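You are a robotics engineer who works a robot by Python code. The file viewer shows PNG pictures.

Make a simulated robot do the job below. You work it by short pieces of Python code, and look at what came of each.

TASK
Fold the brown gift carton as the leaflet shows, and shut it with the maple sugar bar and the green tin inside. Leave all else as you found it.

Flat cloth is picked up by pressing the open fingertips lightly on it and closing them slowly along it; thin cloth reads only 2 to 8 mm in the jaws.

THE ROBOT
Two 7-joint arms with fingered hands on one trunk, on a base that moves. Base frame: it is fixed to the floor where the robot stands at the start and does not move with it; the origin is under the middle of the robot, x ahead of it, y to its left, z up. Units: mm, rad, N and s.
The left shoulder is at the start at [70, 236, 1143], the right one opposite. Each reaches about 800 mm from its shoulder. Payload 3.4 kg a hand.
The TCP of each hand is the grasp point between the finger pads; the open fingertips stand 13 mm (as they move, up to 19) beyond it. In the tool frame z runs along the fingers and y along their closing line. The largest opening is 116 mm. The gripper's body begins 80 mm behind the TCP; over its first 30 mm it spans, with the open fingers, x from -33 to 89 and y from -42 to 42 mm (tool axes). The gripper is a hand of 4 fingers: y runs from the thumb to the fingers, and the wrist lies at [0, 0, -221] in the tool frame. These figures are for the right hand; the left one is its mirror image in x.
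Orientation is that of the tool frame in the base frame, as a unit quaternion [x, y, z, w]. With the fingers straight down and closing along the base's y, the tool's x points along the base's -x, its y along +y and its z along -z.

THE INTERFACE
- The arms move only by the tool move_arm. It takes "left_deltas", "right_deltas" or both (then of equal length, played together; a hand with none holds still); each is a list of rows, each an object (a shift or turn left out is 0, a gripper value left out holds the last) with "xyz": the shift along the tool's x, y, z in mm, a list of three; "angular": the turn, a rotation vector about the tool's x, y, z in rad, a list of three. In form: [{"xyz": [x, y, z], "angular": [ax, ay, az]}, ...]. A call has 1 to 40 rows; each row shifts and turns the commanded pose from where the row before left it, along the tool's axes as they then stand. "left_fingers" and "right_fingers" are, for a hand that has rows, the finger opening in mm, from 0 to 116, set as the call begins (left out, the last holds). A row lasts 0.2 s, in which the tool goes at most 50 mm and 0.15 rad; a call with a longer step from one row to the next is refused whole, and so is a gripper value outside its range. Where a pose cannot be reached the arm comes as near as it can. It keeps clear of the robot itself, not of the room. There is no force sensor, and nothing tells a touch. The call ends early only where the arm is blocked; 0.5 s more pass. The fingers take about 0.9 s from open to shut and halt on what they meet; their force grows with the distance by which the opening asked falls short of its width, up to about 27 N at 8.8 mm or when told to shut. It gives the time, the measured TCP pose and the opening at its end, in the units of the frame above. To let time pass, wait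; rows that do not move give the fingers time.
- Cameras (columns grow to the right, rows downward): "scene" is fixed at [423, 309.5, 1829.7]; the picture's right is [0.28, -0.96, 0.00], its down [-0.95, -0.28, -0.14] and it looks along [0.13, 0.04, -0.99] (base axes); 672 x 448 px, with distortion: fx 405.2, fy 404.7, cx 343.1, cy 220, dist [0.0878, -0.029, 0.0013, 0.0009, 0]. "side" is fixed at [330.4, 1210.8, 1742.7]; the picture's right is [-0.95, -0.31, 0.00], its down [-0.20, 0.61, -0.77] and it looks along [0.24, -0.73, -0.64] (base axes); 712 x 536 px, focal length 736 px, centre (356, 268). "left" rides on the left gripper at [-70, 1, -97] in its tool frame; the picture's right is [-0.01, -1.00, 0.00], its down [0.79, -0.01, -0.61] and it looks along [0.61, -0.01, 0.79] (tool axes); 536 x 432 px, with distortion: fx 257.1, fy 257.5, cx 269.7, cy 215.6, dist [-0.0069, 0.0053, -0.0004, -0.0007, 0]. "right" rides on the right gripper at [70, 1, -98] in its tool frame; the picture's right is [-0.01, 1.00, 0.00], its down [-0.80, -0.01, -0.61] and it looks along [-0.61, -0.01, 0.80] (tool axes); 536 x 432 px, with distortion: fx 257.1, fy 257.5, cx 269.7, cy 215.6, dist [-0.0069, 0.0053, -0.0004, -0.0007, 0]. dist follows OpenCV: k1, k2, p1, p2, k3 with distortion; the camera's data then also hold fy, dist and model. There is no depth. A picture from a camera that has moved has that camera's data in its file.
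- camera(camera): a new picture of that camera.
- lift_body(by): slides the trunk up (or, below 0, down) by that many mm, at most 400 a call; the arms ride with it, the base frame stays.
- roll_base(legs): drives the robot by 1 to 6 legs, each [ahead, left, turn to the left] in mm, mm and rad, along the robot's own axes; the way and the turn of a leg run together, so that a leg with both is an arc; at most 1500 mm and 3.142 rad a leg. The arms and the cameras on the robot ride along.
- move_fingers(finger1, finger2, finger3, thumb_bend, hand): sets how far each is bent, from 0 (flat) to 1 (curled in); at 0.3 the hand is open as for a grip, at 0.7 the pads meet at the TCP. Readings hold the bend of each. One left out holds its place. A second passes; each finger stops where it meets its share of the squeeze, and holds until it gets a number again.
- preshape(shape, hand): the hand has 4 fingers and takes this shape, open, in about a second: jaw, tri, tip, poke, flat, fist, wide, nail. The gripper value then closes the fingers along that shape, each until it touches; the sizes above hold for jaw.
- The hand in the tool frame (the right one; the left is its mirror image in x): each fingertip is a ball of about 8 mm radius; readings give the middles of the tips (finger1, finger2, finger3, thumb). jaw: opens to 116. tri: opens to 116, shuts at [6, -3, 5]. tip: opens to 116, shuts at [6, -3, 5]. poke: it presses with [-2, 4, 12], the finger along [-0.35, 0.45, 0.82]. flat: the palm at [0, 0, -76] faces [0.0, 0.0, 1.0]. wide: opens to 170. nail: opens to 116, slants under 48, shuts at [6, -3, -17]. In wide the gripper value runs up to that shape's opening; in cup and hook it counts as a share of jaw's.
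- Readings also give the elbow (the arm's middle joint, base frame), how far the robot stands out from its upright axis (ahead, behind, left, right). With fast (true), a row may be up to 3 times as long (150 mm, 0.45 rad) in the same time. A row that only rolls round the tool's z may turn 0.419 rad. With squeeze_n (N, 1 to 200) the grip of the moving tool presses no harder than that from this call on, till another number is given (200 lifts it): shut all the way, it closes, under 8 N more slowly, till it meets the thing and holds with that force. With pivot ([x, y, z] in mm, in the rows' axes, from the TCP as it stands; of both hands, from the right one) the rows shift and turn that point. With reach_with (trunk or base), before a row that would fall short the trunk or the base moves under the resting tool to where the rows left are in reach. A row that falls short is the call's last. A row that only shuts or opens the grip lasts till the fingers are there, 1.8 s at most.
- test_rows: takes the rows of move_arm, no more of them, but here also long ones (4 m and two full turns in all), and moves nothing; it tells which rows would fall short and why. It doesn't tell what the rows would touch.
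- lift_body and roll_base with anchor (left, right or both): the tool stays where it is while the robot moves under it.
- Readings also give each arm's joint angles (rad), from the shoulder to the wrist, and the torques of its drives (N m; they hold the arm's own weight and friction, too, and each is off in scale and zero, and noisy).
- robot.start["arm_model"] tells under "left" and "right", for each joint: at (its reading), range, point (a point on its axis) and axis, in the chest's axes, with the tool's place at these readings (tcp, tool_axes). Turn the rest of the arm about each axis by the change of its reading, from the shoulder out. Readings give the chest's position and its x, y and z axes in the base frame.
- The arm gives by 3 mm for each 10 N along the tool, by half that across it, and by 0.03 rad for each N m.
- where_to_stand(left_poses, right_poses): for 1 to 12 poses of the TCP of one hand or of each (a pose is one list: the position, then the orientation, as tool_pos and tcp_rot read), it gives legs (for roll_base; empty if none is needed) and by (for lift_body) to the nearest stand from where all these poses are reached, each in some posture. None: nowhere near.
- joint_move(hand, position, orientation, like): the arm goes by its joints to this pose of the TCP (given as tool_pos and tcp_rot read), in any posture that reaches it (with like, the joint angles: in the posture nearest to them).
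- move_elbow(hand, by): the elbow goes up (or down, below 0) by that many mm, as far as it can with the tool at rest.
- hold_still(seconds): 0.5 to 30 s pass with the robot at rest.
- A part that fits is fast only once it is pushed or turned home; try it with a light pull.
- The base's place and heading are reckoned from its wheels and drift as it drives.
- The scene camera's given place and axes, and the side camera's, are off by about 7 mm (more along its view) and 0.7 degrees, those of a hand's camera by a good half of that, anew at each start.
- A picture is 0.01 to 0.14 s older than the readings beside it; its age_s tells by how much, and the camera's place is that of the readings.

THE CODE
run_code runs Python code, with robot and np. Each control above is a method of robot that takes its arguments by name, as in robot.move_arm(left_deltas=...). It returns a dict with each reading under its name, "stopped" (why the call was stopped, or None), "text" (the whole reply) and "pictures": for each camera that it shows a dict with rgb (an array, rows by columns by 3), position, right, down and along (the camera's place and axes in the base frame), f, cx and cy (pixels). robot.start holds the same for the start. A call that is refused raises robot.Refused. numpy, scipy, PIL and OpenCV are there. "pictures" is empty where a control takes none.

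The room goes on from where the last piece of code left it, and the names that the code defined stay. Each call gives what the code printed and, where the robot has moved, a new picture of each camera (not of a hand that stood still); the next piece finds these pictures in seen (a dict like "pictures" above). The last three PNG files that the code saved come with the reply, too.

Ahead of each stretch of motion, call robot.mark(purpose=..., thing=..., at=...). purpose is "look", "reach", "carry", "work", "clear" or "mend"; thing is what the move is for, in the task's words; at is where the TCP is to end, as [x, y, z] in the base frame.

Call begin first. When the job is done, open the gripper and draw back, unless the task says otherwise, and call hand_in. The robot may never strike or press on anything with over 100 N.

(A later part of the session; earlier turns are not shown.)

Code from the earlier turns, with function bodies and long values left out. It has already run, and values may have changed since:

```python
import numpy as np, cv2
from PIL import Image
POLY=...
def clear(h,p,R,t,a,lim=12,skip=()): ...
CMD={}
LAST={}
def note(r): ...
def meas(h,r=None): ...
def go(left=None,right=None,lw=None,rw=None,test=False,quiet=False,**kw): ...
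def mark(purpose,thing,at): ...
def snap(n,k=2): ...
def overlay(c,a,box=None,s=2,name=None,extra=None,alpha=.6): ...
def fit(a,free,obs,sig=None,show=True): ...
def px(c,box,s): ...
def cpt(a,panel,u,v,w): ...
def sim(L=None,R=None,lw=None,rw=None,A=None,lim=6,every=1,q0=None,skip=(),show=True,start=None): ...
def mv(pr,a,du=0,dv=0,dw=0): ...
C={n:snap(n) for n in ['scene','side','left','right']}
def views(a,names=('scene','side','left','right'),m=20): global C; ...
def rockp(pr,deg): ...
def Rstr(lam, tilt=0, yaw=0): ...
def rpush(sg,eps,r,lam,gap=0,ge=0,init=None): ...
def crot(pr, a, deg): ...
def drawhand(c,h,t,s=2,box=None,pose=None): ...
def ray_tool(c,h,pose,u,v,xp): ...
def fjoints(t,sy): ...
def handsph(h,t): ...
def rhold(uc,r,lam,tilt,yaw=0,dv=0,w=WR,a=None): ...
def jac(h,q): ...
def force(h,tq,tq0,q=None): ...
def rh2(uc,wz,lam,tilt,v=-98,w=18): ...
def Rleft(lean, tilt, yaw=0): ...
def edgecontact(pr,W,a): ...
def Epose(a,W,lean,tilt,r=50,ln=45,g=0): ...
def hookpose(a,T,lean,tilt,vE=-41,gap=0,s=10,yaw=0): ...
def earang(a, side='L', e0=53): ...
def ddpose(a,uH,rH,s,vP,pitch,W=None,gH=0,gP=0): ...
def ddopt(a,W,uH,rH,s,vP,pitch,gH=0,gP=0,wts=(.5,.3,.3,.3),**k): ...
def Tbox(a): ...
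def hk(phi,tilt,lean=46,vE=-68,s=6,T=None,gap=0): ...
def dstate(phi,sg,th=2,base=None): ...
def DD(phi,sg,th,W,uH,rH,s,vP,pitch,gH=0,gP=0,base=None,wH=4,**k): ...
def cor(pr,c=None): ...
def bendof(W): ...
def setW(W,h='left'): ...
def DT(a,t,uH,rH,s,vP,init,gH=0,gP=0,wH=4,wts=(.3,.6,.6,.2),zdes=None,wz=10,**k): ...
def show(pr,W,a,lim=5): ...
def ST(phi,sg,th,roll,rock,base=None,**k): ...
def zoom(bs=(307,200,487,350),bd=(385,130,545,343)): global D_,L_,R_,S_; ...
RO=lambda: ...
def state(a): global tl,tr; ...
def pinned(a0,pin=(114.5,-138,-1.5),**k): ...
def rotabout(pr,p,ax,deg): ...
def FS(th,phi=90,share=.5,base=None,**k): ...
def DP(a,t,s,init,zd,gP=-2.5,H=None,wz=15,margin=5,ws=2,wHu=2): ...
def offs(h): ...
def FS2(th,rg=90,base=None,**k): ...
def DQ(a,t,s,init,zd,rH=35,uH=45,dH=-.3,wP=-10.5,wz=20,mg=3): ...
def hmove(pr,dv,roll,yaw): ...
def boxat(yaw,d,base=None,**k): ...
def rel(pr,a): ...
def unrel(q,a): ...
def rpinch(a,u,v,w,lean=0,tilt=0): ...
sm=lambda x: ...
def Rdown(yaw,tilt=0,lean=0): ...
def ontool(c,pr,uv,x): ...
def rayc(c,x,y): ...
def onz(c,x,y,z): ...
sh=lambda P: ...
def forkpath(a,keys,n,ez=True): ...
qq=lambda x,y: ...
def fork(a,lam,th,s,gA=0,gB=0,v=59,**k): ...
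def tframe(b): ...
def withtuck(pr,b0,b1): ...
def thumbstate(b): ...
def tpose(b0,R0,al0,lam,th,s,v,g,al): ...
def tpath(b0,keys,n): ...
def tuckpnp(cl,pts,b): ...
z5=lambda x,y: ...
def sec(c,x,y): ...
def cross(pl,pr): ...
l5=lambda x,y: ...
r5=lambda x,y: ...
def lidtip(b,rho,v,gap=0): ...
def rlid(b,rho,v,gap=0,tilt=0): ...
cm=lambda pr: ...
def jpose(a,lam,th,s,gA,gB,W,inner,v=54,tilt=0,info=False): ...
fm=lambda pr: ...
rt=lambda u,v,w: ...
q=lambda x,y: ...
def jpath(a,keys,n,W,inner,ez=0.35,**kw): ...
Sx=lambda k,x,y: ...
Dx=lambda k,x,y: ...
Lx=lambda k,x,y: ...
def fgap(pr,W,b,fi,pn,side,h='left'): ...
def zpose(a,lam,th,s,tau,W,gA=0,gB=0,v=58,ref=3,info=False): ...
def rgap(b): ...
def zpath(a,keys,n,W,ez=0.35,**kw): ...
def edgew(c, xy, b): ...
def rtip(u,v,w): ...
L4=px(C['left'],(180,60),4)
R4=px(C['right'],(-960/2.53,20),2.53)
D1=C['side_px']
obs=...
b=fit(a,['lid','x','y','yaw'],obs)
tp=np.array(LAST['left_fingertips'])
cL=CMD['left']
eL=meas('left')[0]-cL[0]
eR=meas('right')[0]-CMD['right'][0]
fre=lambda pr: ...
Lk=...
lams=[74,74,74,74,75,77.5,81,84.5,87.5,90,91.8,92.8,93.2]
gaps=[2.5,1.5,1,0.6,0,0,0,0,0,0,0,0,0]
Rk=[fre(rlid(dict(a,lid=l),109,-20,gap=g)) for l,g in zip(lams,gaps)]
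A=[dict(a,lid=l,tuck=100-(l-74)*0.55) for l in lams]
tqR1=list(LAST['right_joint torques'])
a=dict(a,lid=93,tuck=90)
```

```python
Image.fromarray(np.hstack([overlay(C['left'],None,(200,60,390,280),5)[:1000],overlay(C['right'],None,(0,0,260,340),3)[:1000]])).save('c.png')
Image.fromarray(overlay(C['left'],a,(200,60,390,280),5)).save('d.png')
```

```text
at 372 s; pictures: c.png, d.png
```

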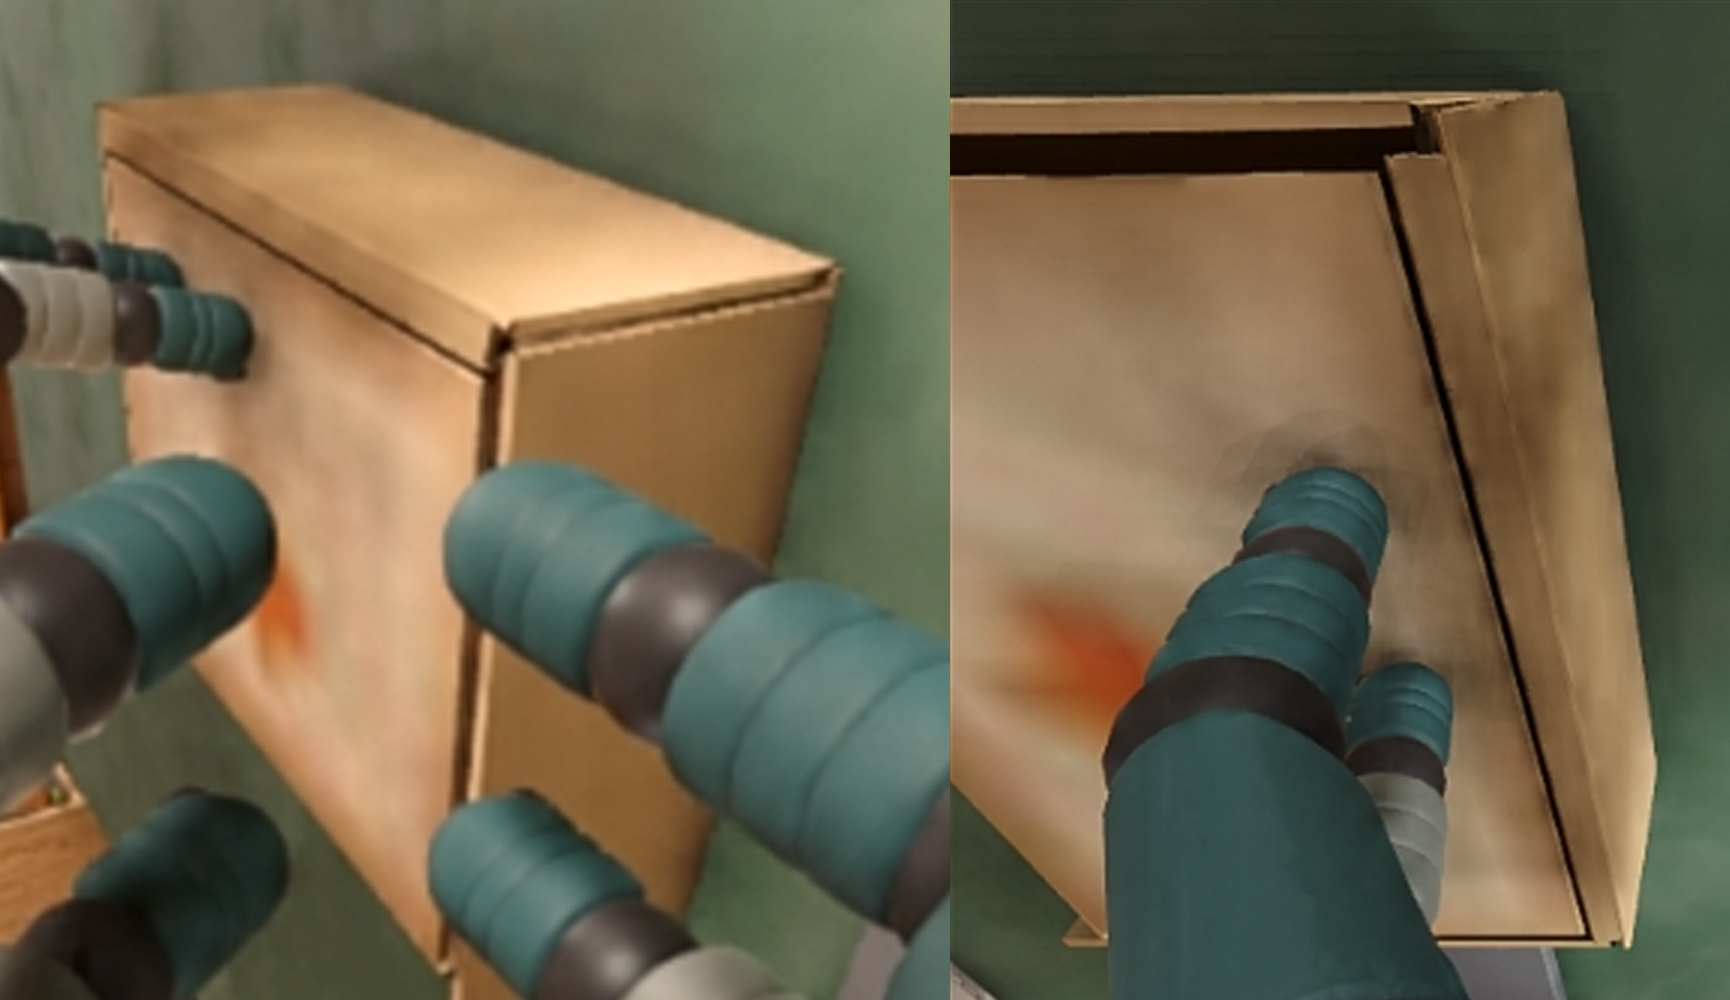

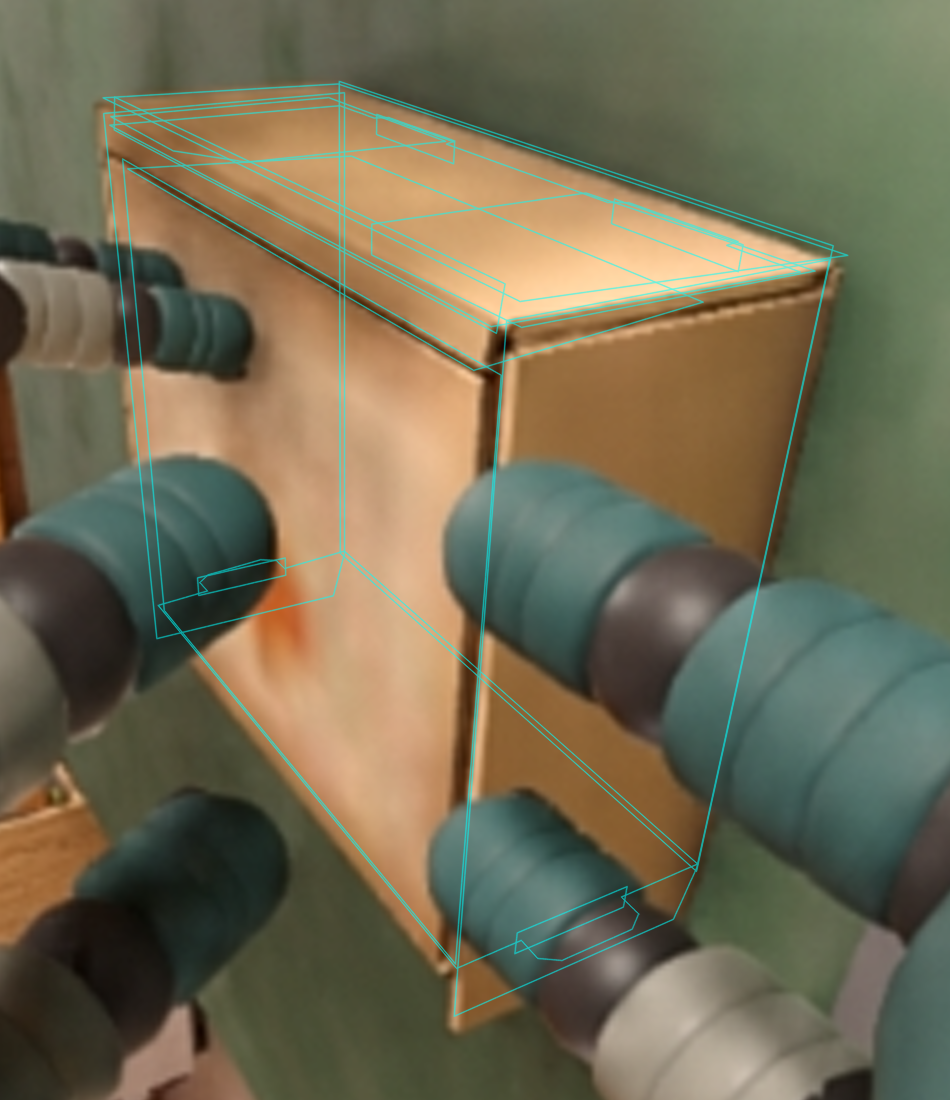

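```python
cR=CMD['right'];cL=CMD['left']
Rk=[mv(cR,a,du=du,dv=dv,dw=dw) for du,dv,dw in [(0,0,4),(0,0,16),(-2,-4,36),(-7,-16,61),(-13,-38,86),(-19,-66,107),(-24,-94,122),(-28,-116,131),(-30,-128,135)]]
Lk=[mv(cL,a,du=-15*s,dv=55*s,dw=65*s) for s in (0.04,0.14,0.3,0.48,0.66,0.82,0.93,0.985,1)]
sim(L=Lk,R=Rk,lw=116,rw=116,A=a,lim=25,every=2)
go(left=Lk,right=Rk,lw=116,test=True)
mark('clear','gift carton',Rk[-1][0])
r=go(left=Lk,right=Rk,lw=116)
views(a);C0=dict(C)
```

```text
0 L q[0.4 0.9 -0.2 1.7 2.0 -1.5 -1.2] [] R q[1.7 0.2 -1.7 1.7 -1.5 1.4 1.5] ['lid:f3t 1.6(out)', 'tuck:f3t 10.3(in)', 'front:f3t 22.3(in)', 'ridge:f3t 15.5(out)', 'inner:f3t 15.5(out)', 'eR:f4t 19.1(in)']
 2 L q[0.4 0.9 -0.2 1.7 2.1 -1.5 -1.2] [] R q[1.8 0.2 -1.7 1.7 -1.4 1.5 1.5] []
 4 L q[0.4 1.0 -0.2 1.7 2.1 -1.6 -1.2] [] R q[1.8 0.4 -1.6 1.8 -1.3 1.6 1.5] []
 6 L q[0.4 1.0 -0.1 1.7 2.2 -1.6 -1.2] [] R q[1.9 0.6 -1.6 2.0 -1.2 1.6 1.4] []
 8 L q[0.4 1.0 -0.1 1.7 2.2 -1.6 -1.2] [] R q[1.9 0.7 -1.5 2.1 -1.2 1.7 1.4] []
9 rows: every row is in reach
left fingertips at the last pose, as now bent (base frame): [[461.0, 397.0, 1061.0], [499.0, 396.0, 1062.0], [499.0, 410.0, 1035.0], [461.0, 412.0, 1035.0]]
right fingertips at the last pose, as now bent (base frame): [[340.0, 34.0, 1067.0], [340.0, 72.0, 1068.0], [472.0, 69.0, 1067.0], [472.0, 32.0, 1067.0]]
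t 374.2 stopped None
left [ 481.2  408.4 1050.1] err (array([-1.17,  0.27, -1.38]), array([ 0.03,  0.18, -0.25])) w 115.7 q [0.436, 1.049, -0.12, 1.662, 2.173, -1.637, -1.187] tq [8.64, 7.3, 5.51, 3.73, 0.71, 0.13, 0.04] 
   tips [[-18.8, 66.1, 5.0], [18.7, 66.4, 5.8], [18.5, -66.6, 5.2], [-19.0, -66.2, 4.6]] bend [0.3, 0.3, 0.3, 0.3] elbow [196.1, 622.8, 1059.2]
right [ 405.8   53.7 1071.6] err (array([-1.56,  3.08,  1.98]), array([ 0.08,  0.08, -0.26])) w 115.6 q [1.934, 0.693, -1.538, 2.065, -1.199, 1.665, 1.415] tq [11.31, -1.17, 6.82, -2.03, -0.06, 0.17, 0.02] 
   tips [[18.9, 66.4, 4.9], [-19.0, 65.5, 4.1], [-18.8, -66.3, 5.1], [17.8, -65.4, 4.6]] bend [0.3, 0.3, 0.29, 0.3] elbow [321.3, -241.0, 1254.1]
scene (336, 171, 470, 297) 5.821
side (335, 193, 481, 335) 5.342
at 374 s; pictures: scene, right, left, side, a.png, b.png
```

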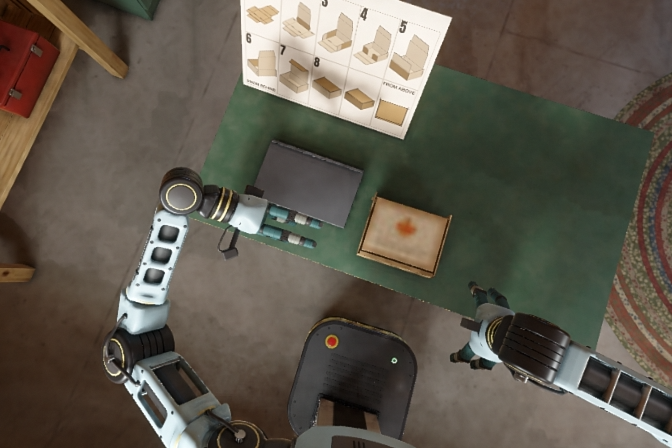

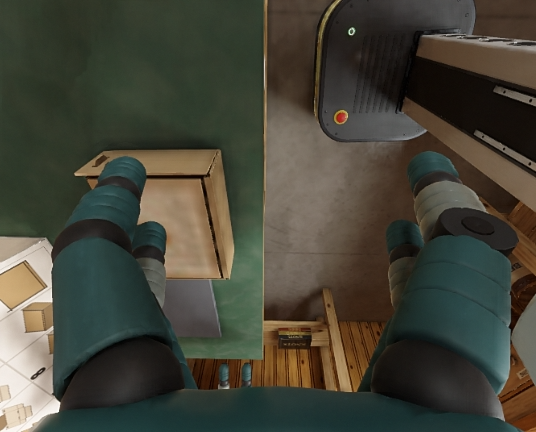

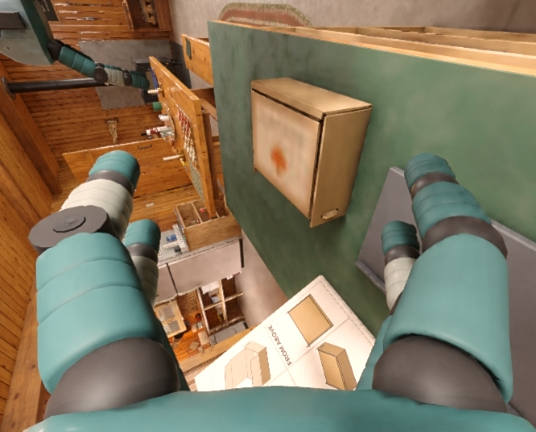

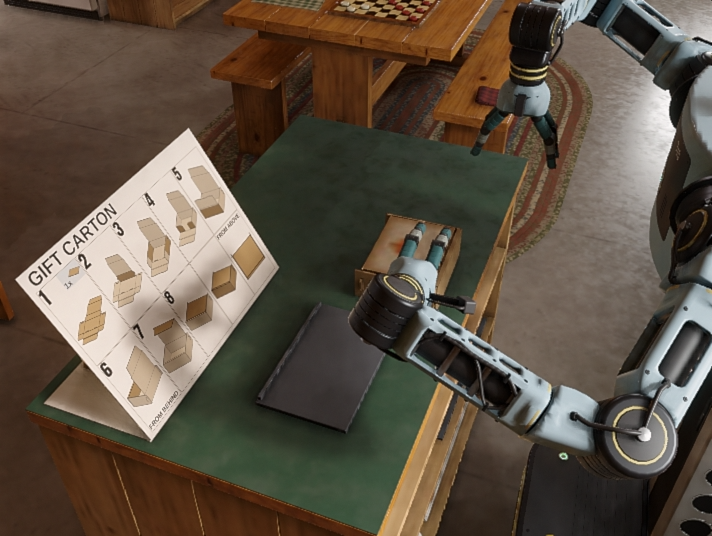

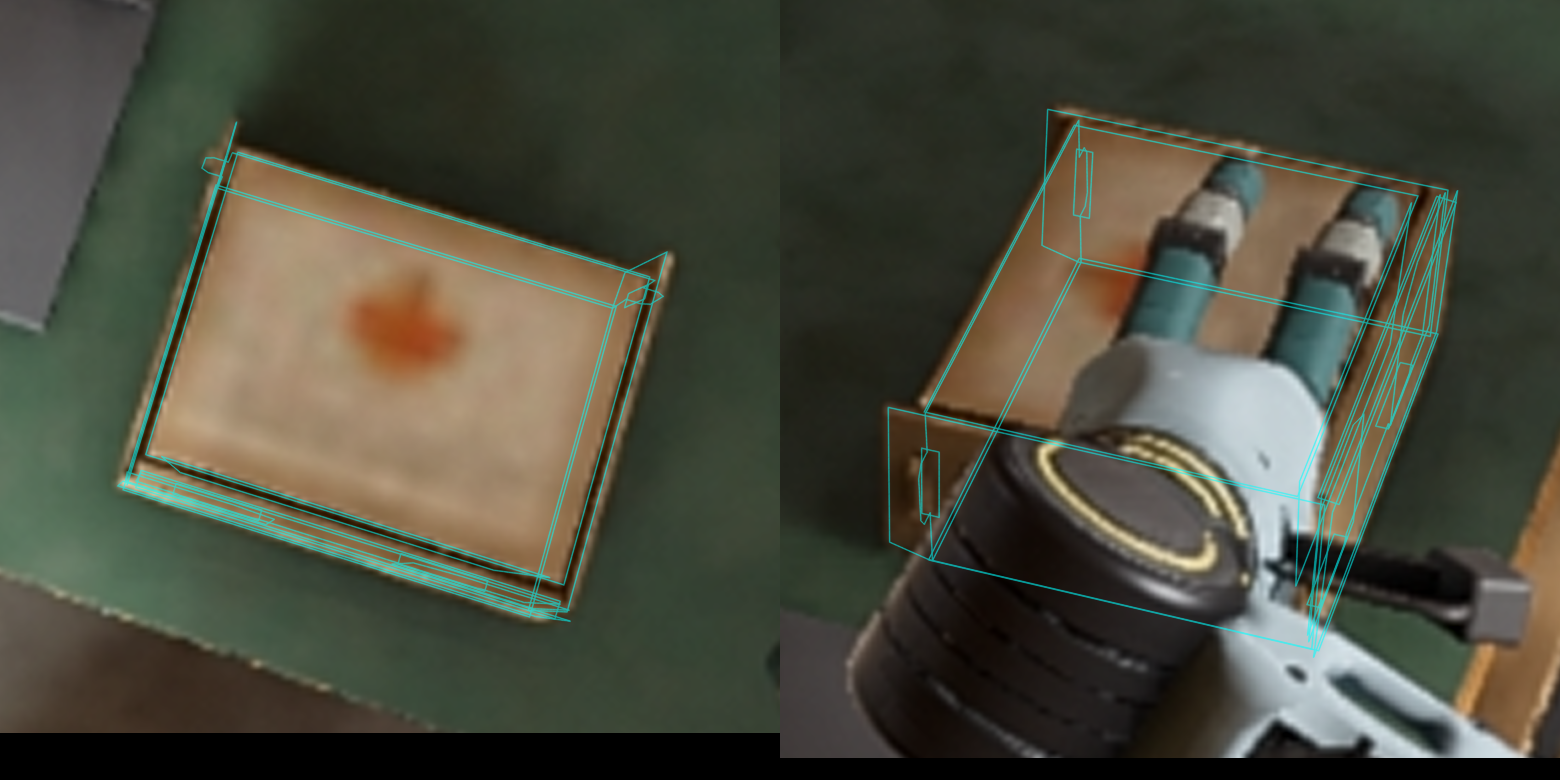

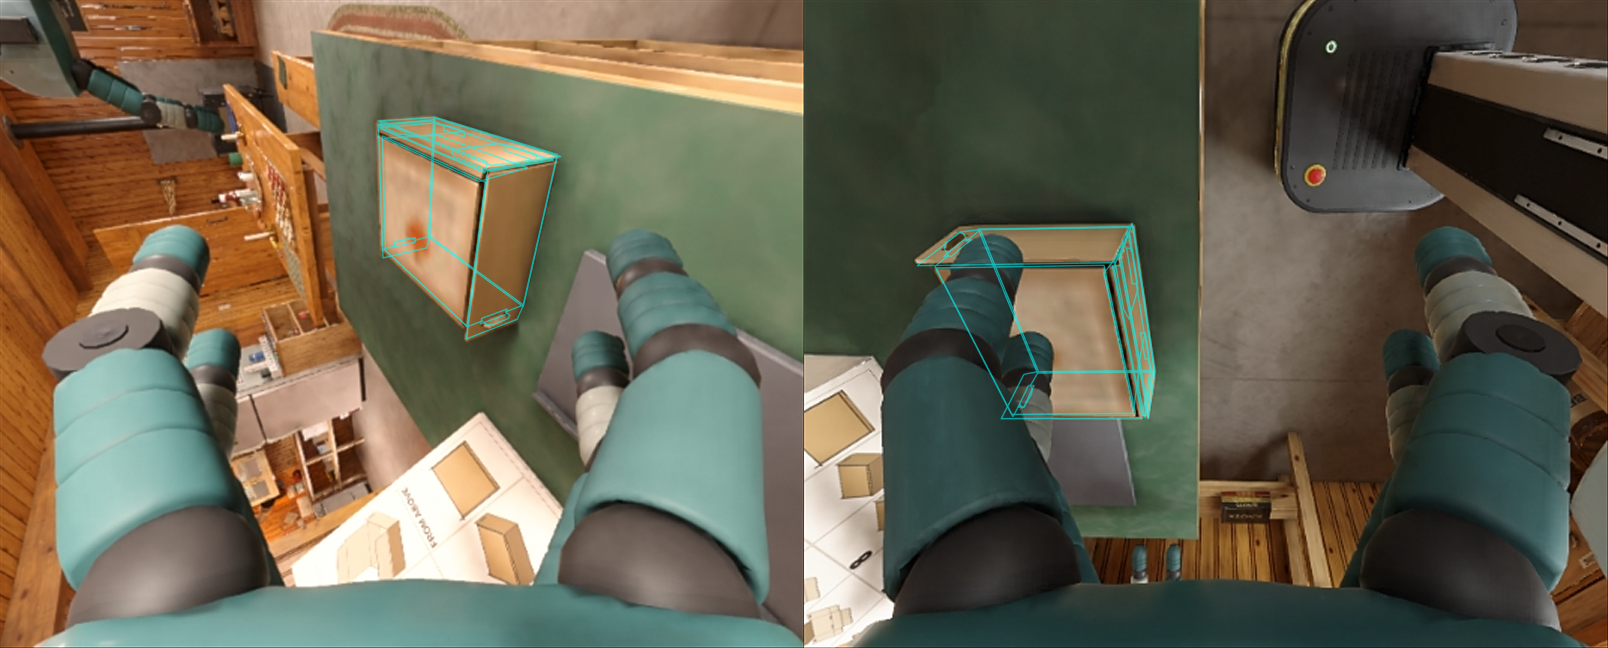

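```python
r=note(robot.hold_still(seconds=5))
C={n:snap(n,4) for n in ('scene','side','left','right')}
Image.fromarray(np.hstack([overlay(C0['left'],None,(240,65,385,235),6),overlay(C['left'],None,(240,65,385,235),6)])).save('c.png')
Image.fromarray(np.hstack([overlay(C['right'],None,(65,135,245,295),6),overlay(C['scene'],None,(345,175,465,295),8)])).save('d.png')
s0=robot.start['pictures']
Image.fromarray(np.vstack([np.hstack([s0['scene']['rgb'],C['scene']['rgb'].astype(np.uint8)]),np.hstack([s0['side']['rgb'][:,:672],C['side']['rgb'][:,:672].astype(np.uint8)])])).save('e.png')
```

```text
at 379 s; pictures: scene, side, c.png, e.png
```

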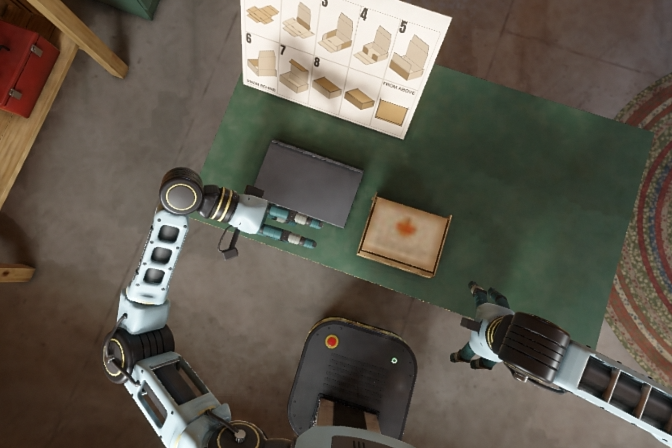

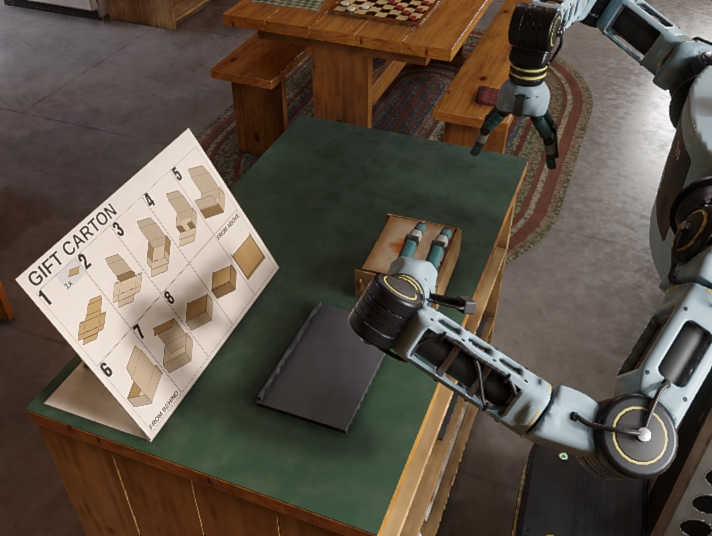

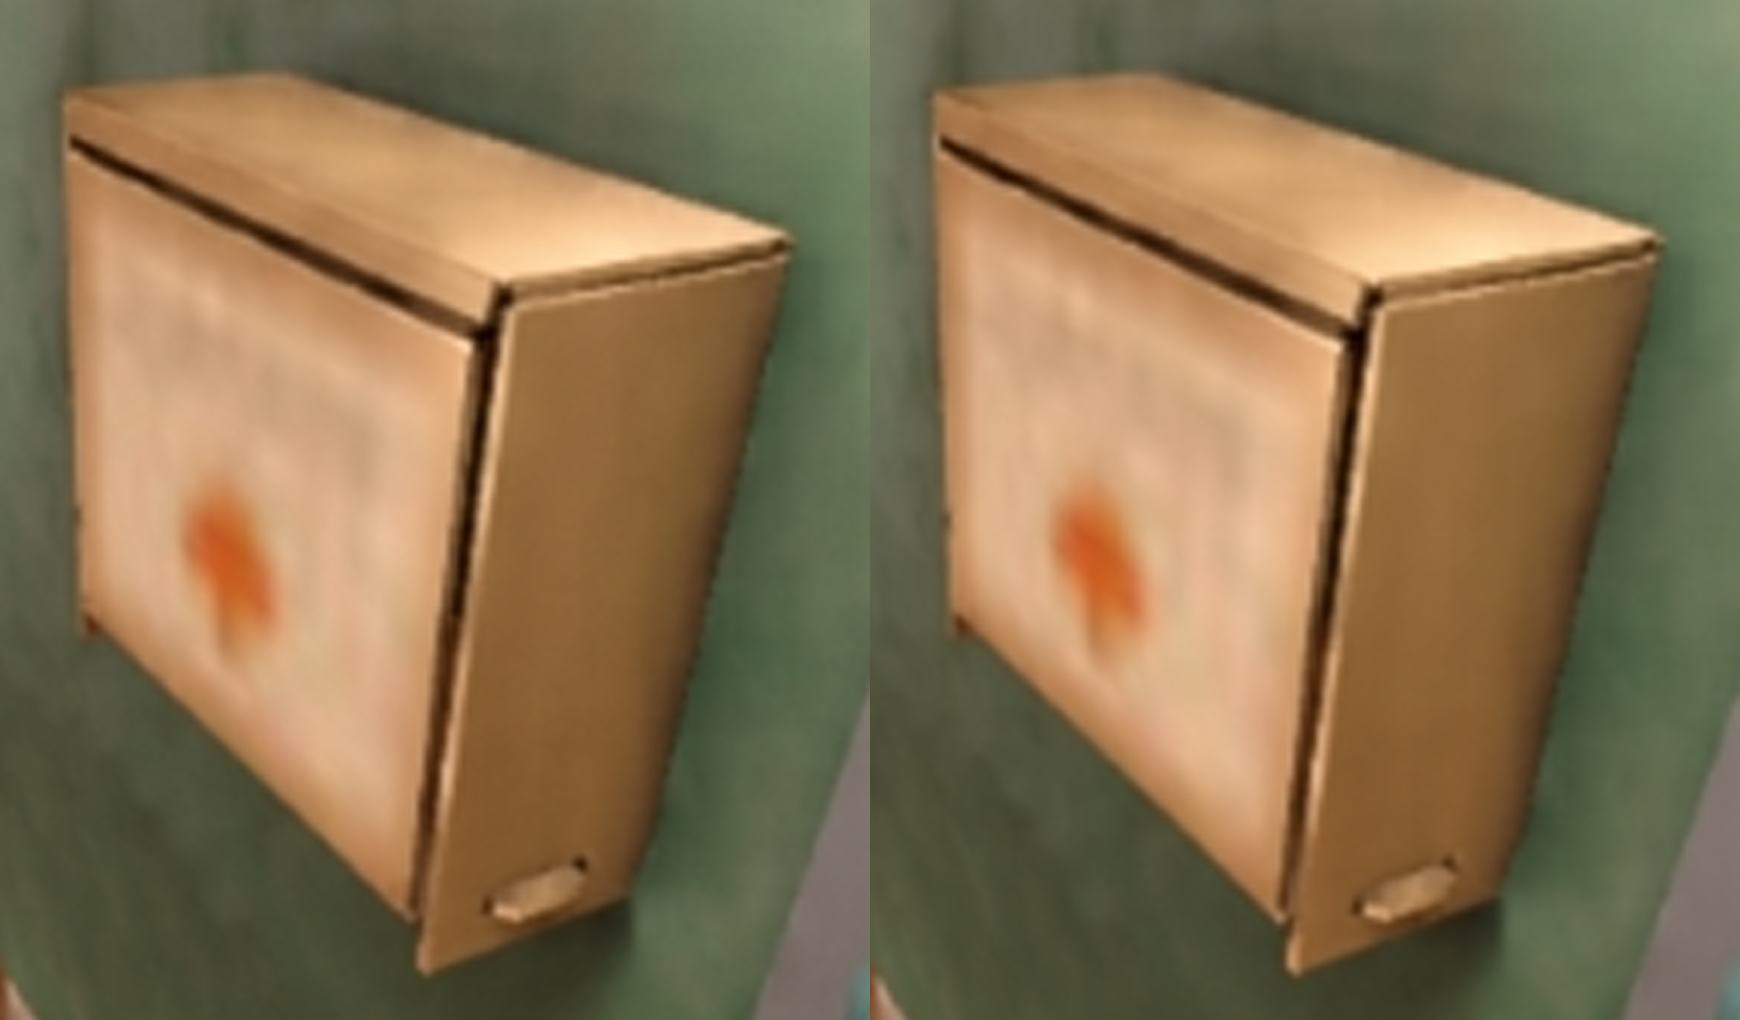

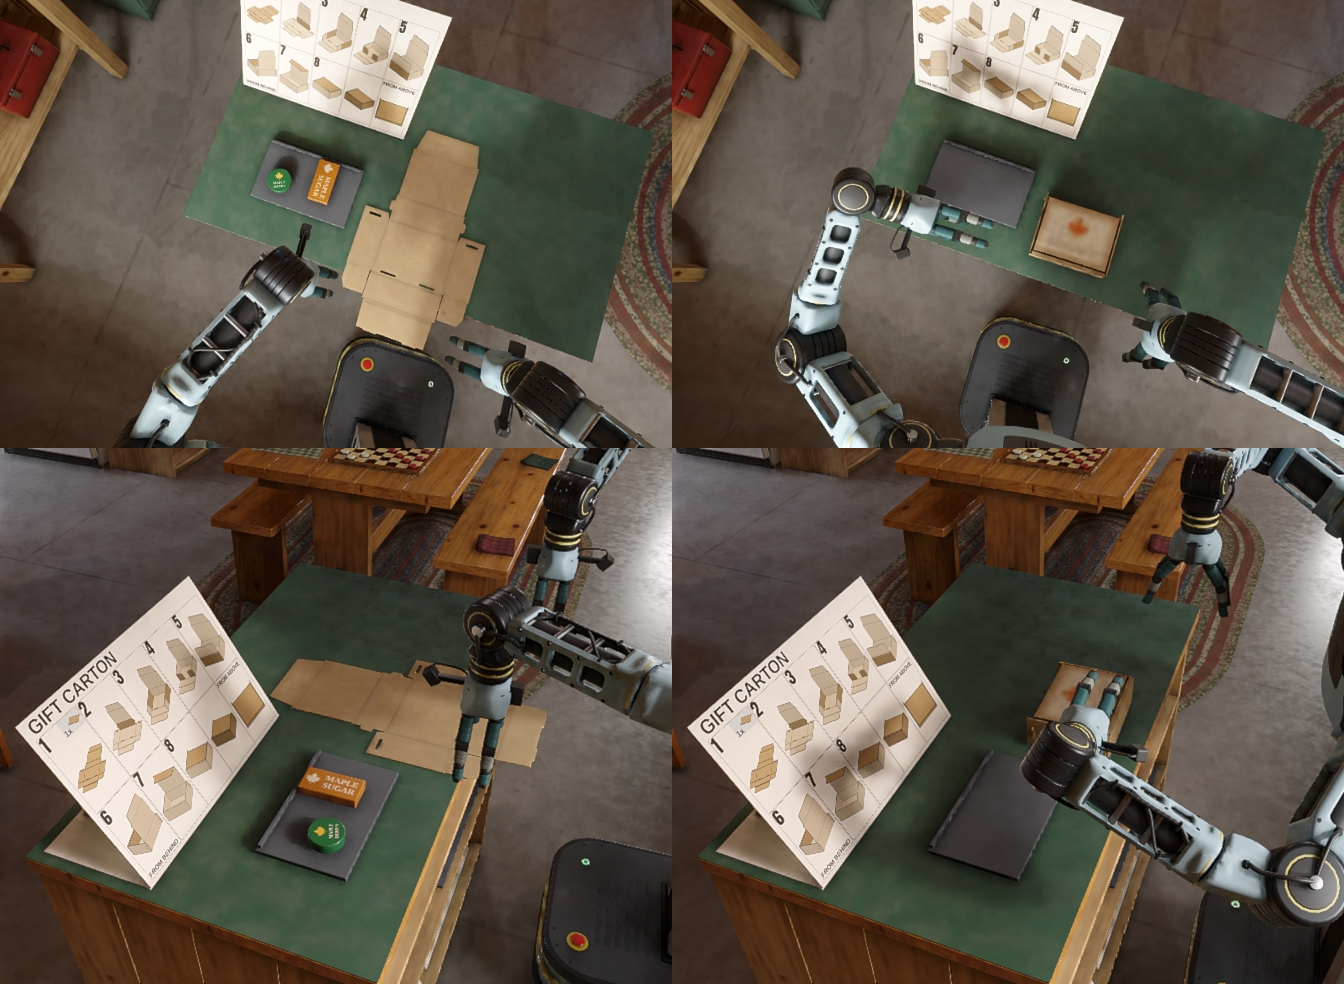

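```python
Image.fromarray(np.hstack([overlay(C['right'],None,(68,140,148,200),12),overlay(C['scene'],None,(425,200,465,240),18)])).save('f.png')
Image.fromarray(np.hstack([overlay(C['right'],None,(65,135,245,295),5),overlay(C['scene'],None,(345,185,465,285),8)])).save('g.png')
```

```text
at 379 s; pictures: f.png, g.png
```

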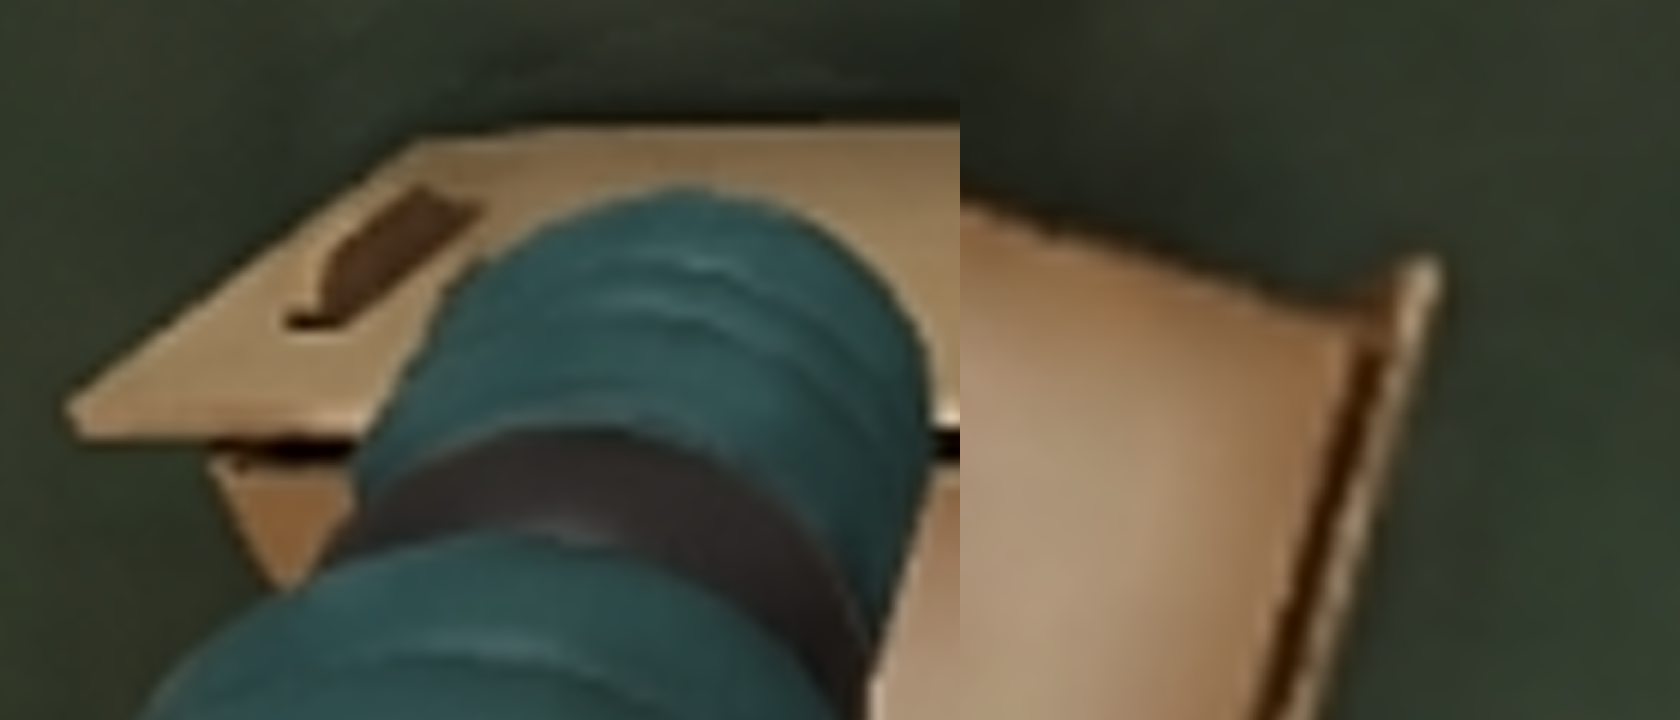

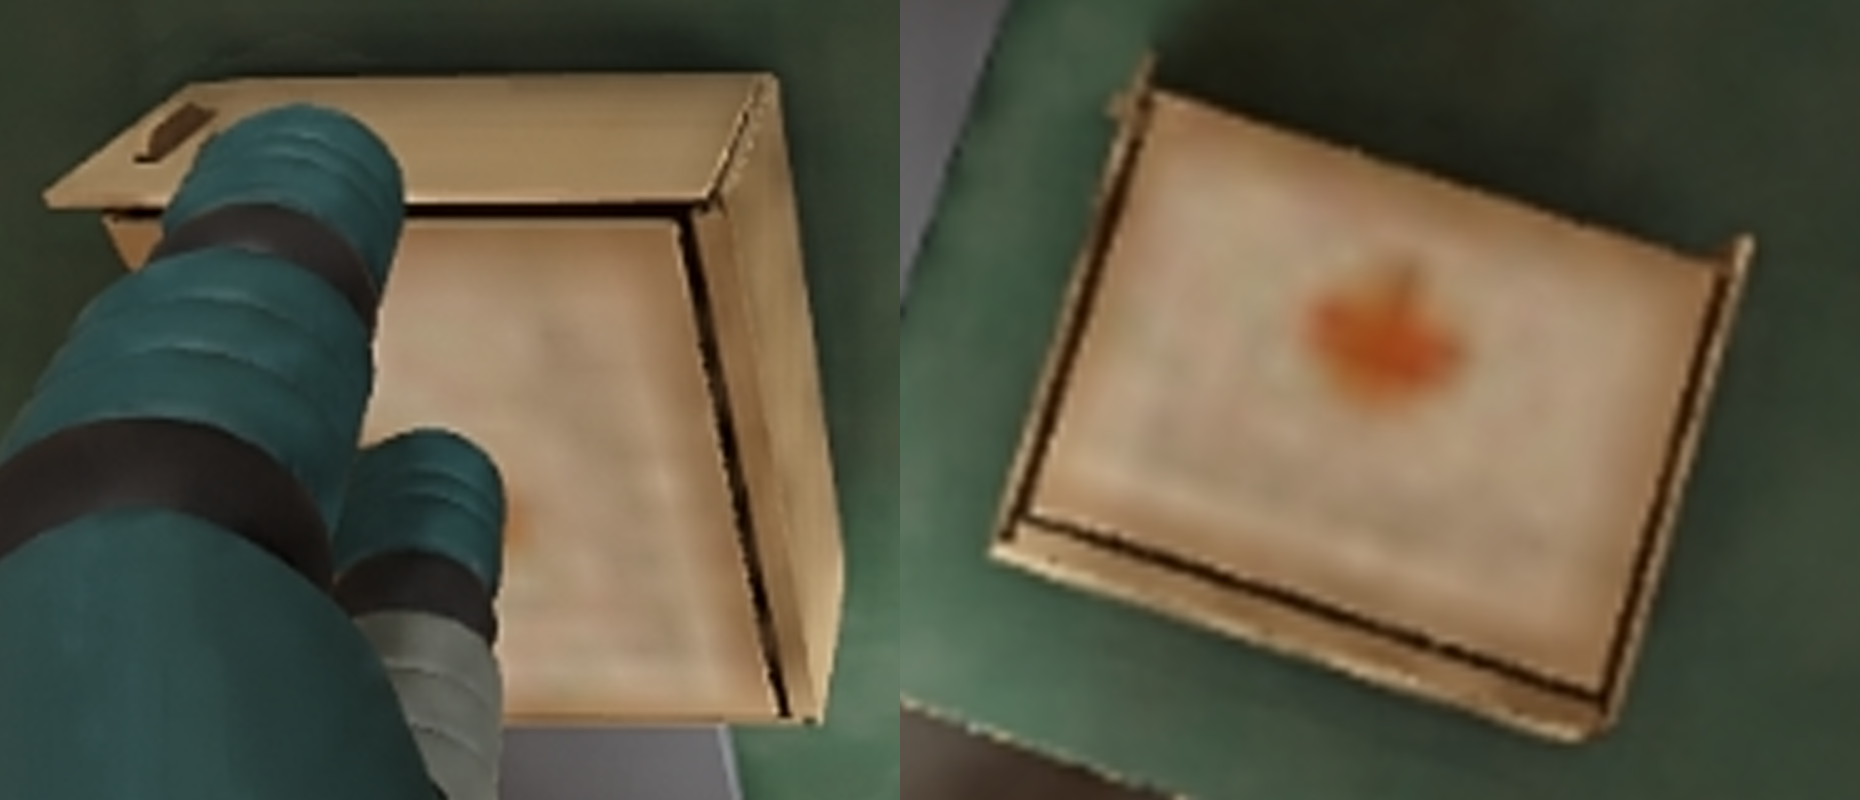

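Request:
hand_in()

```text
Handed in.
```

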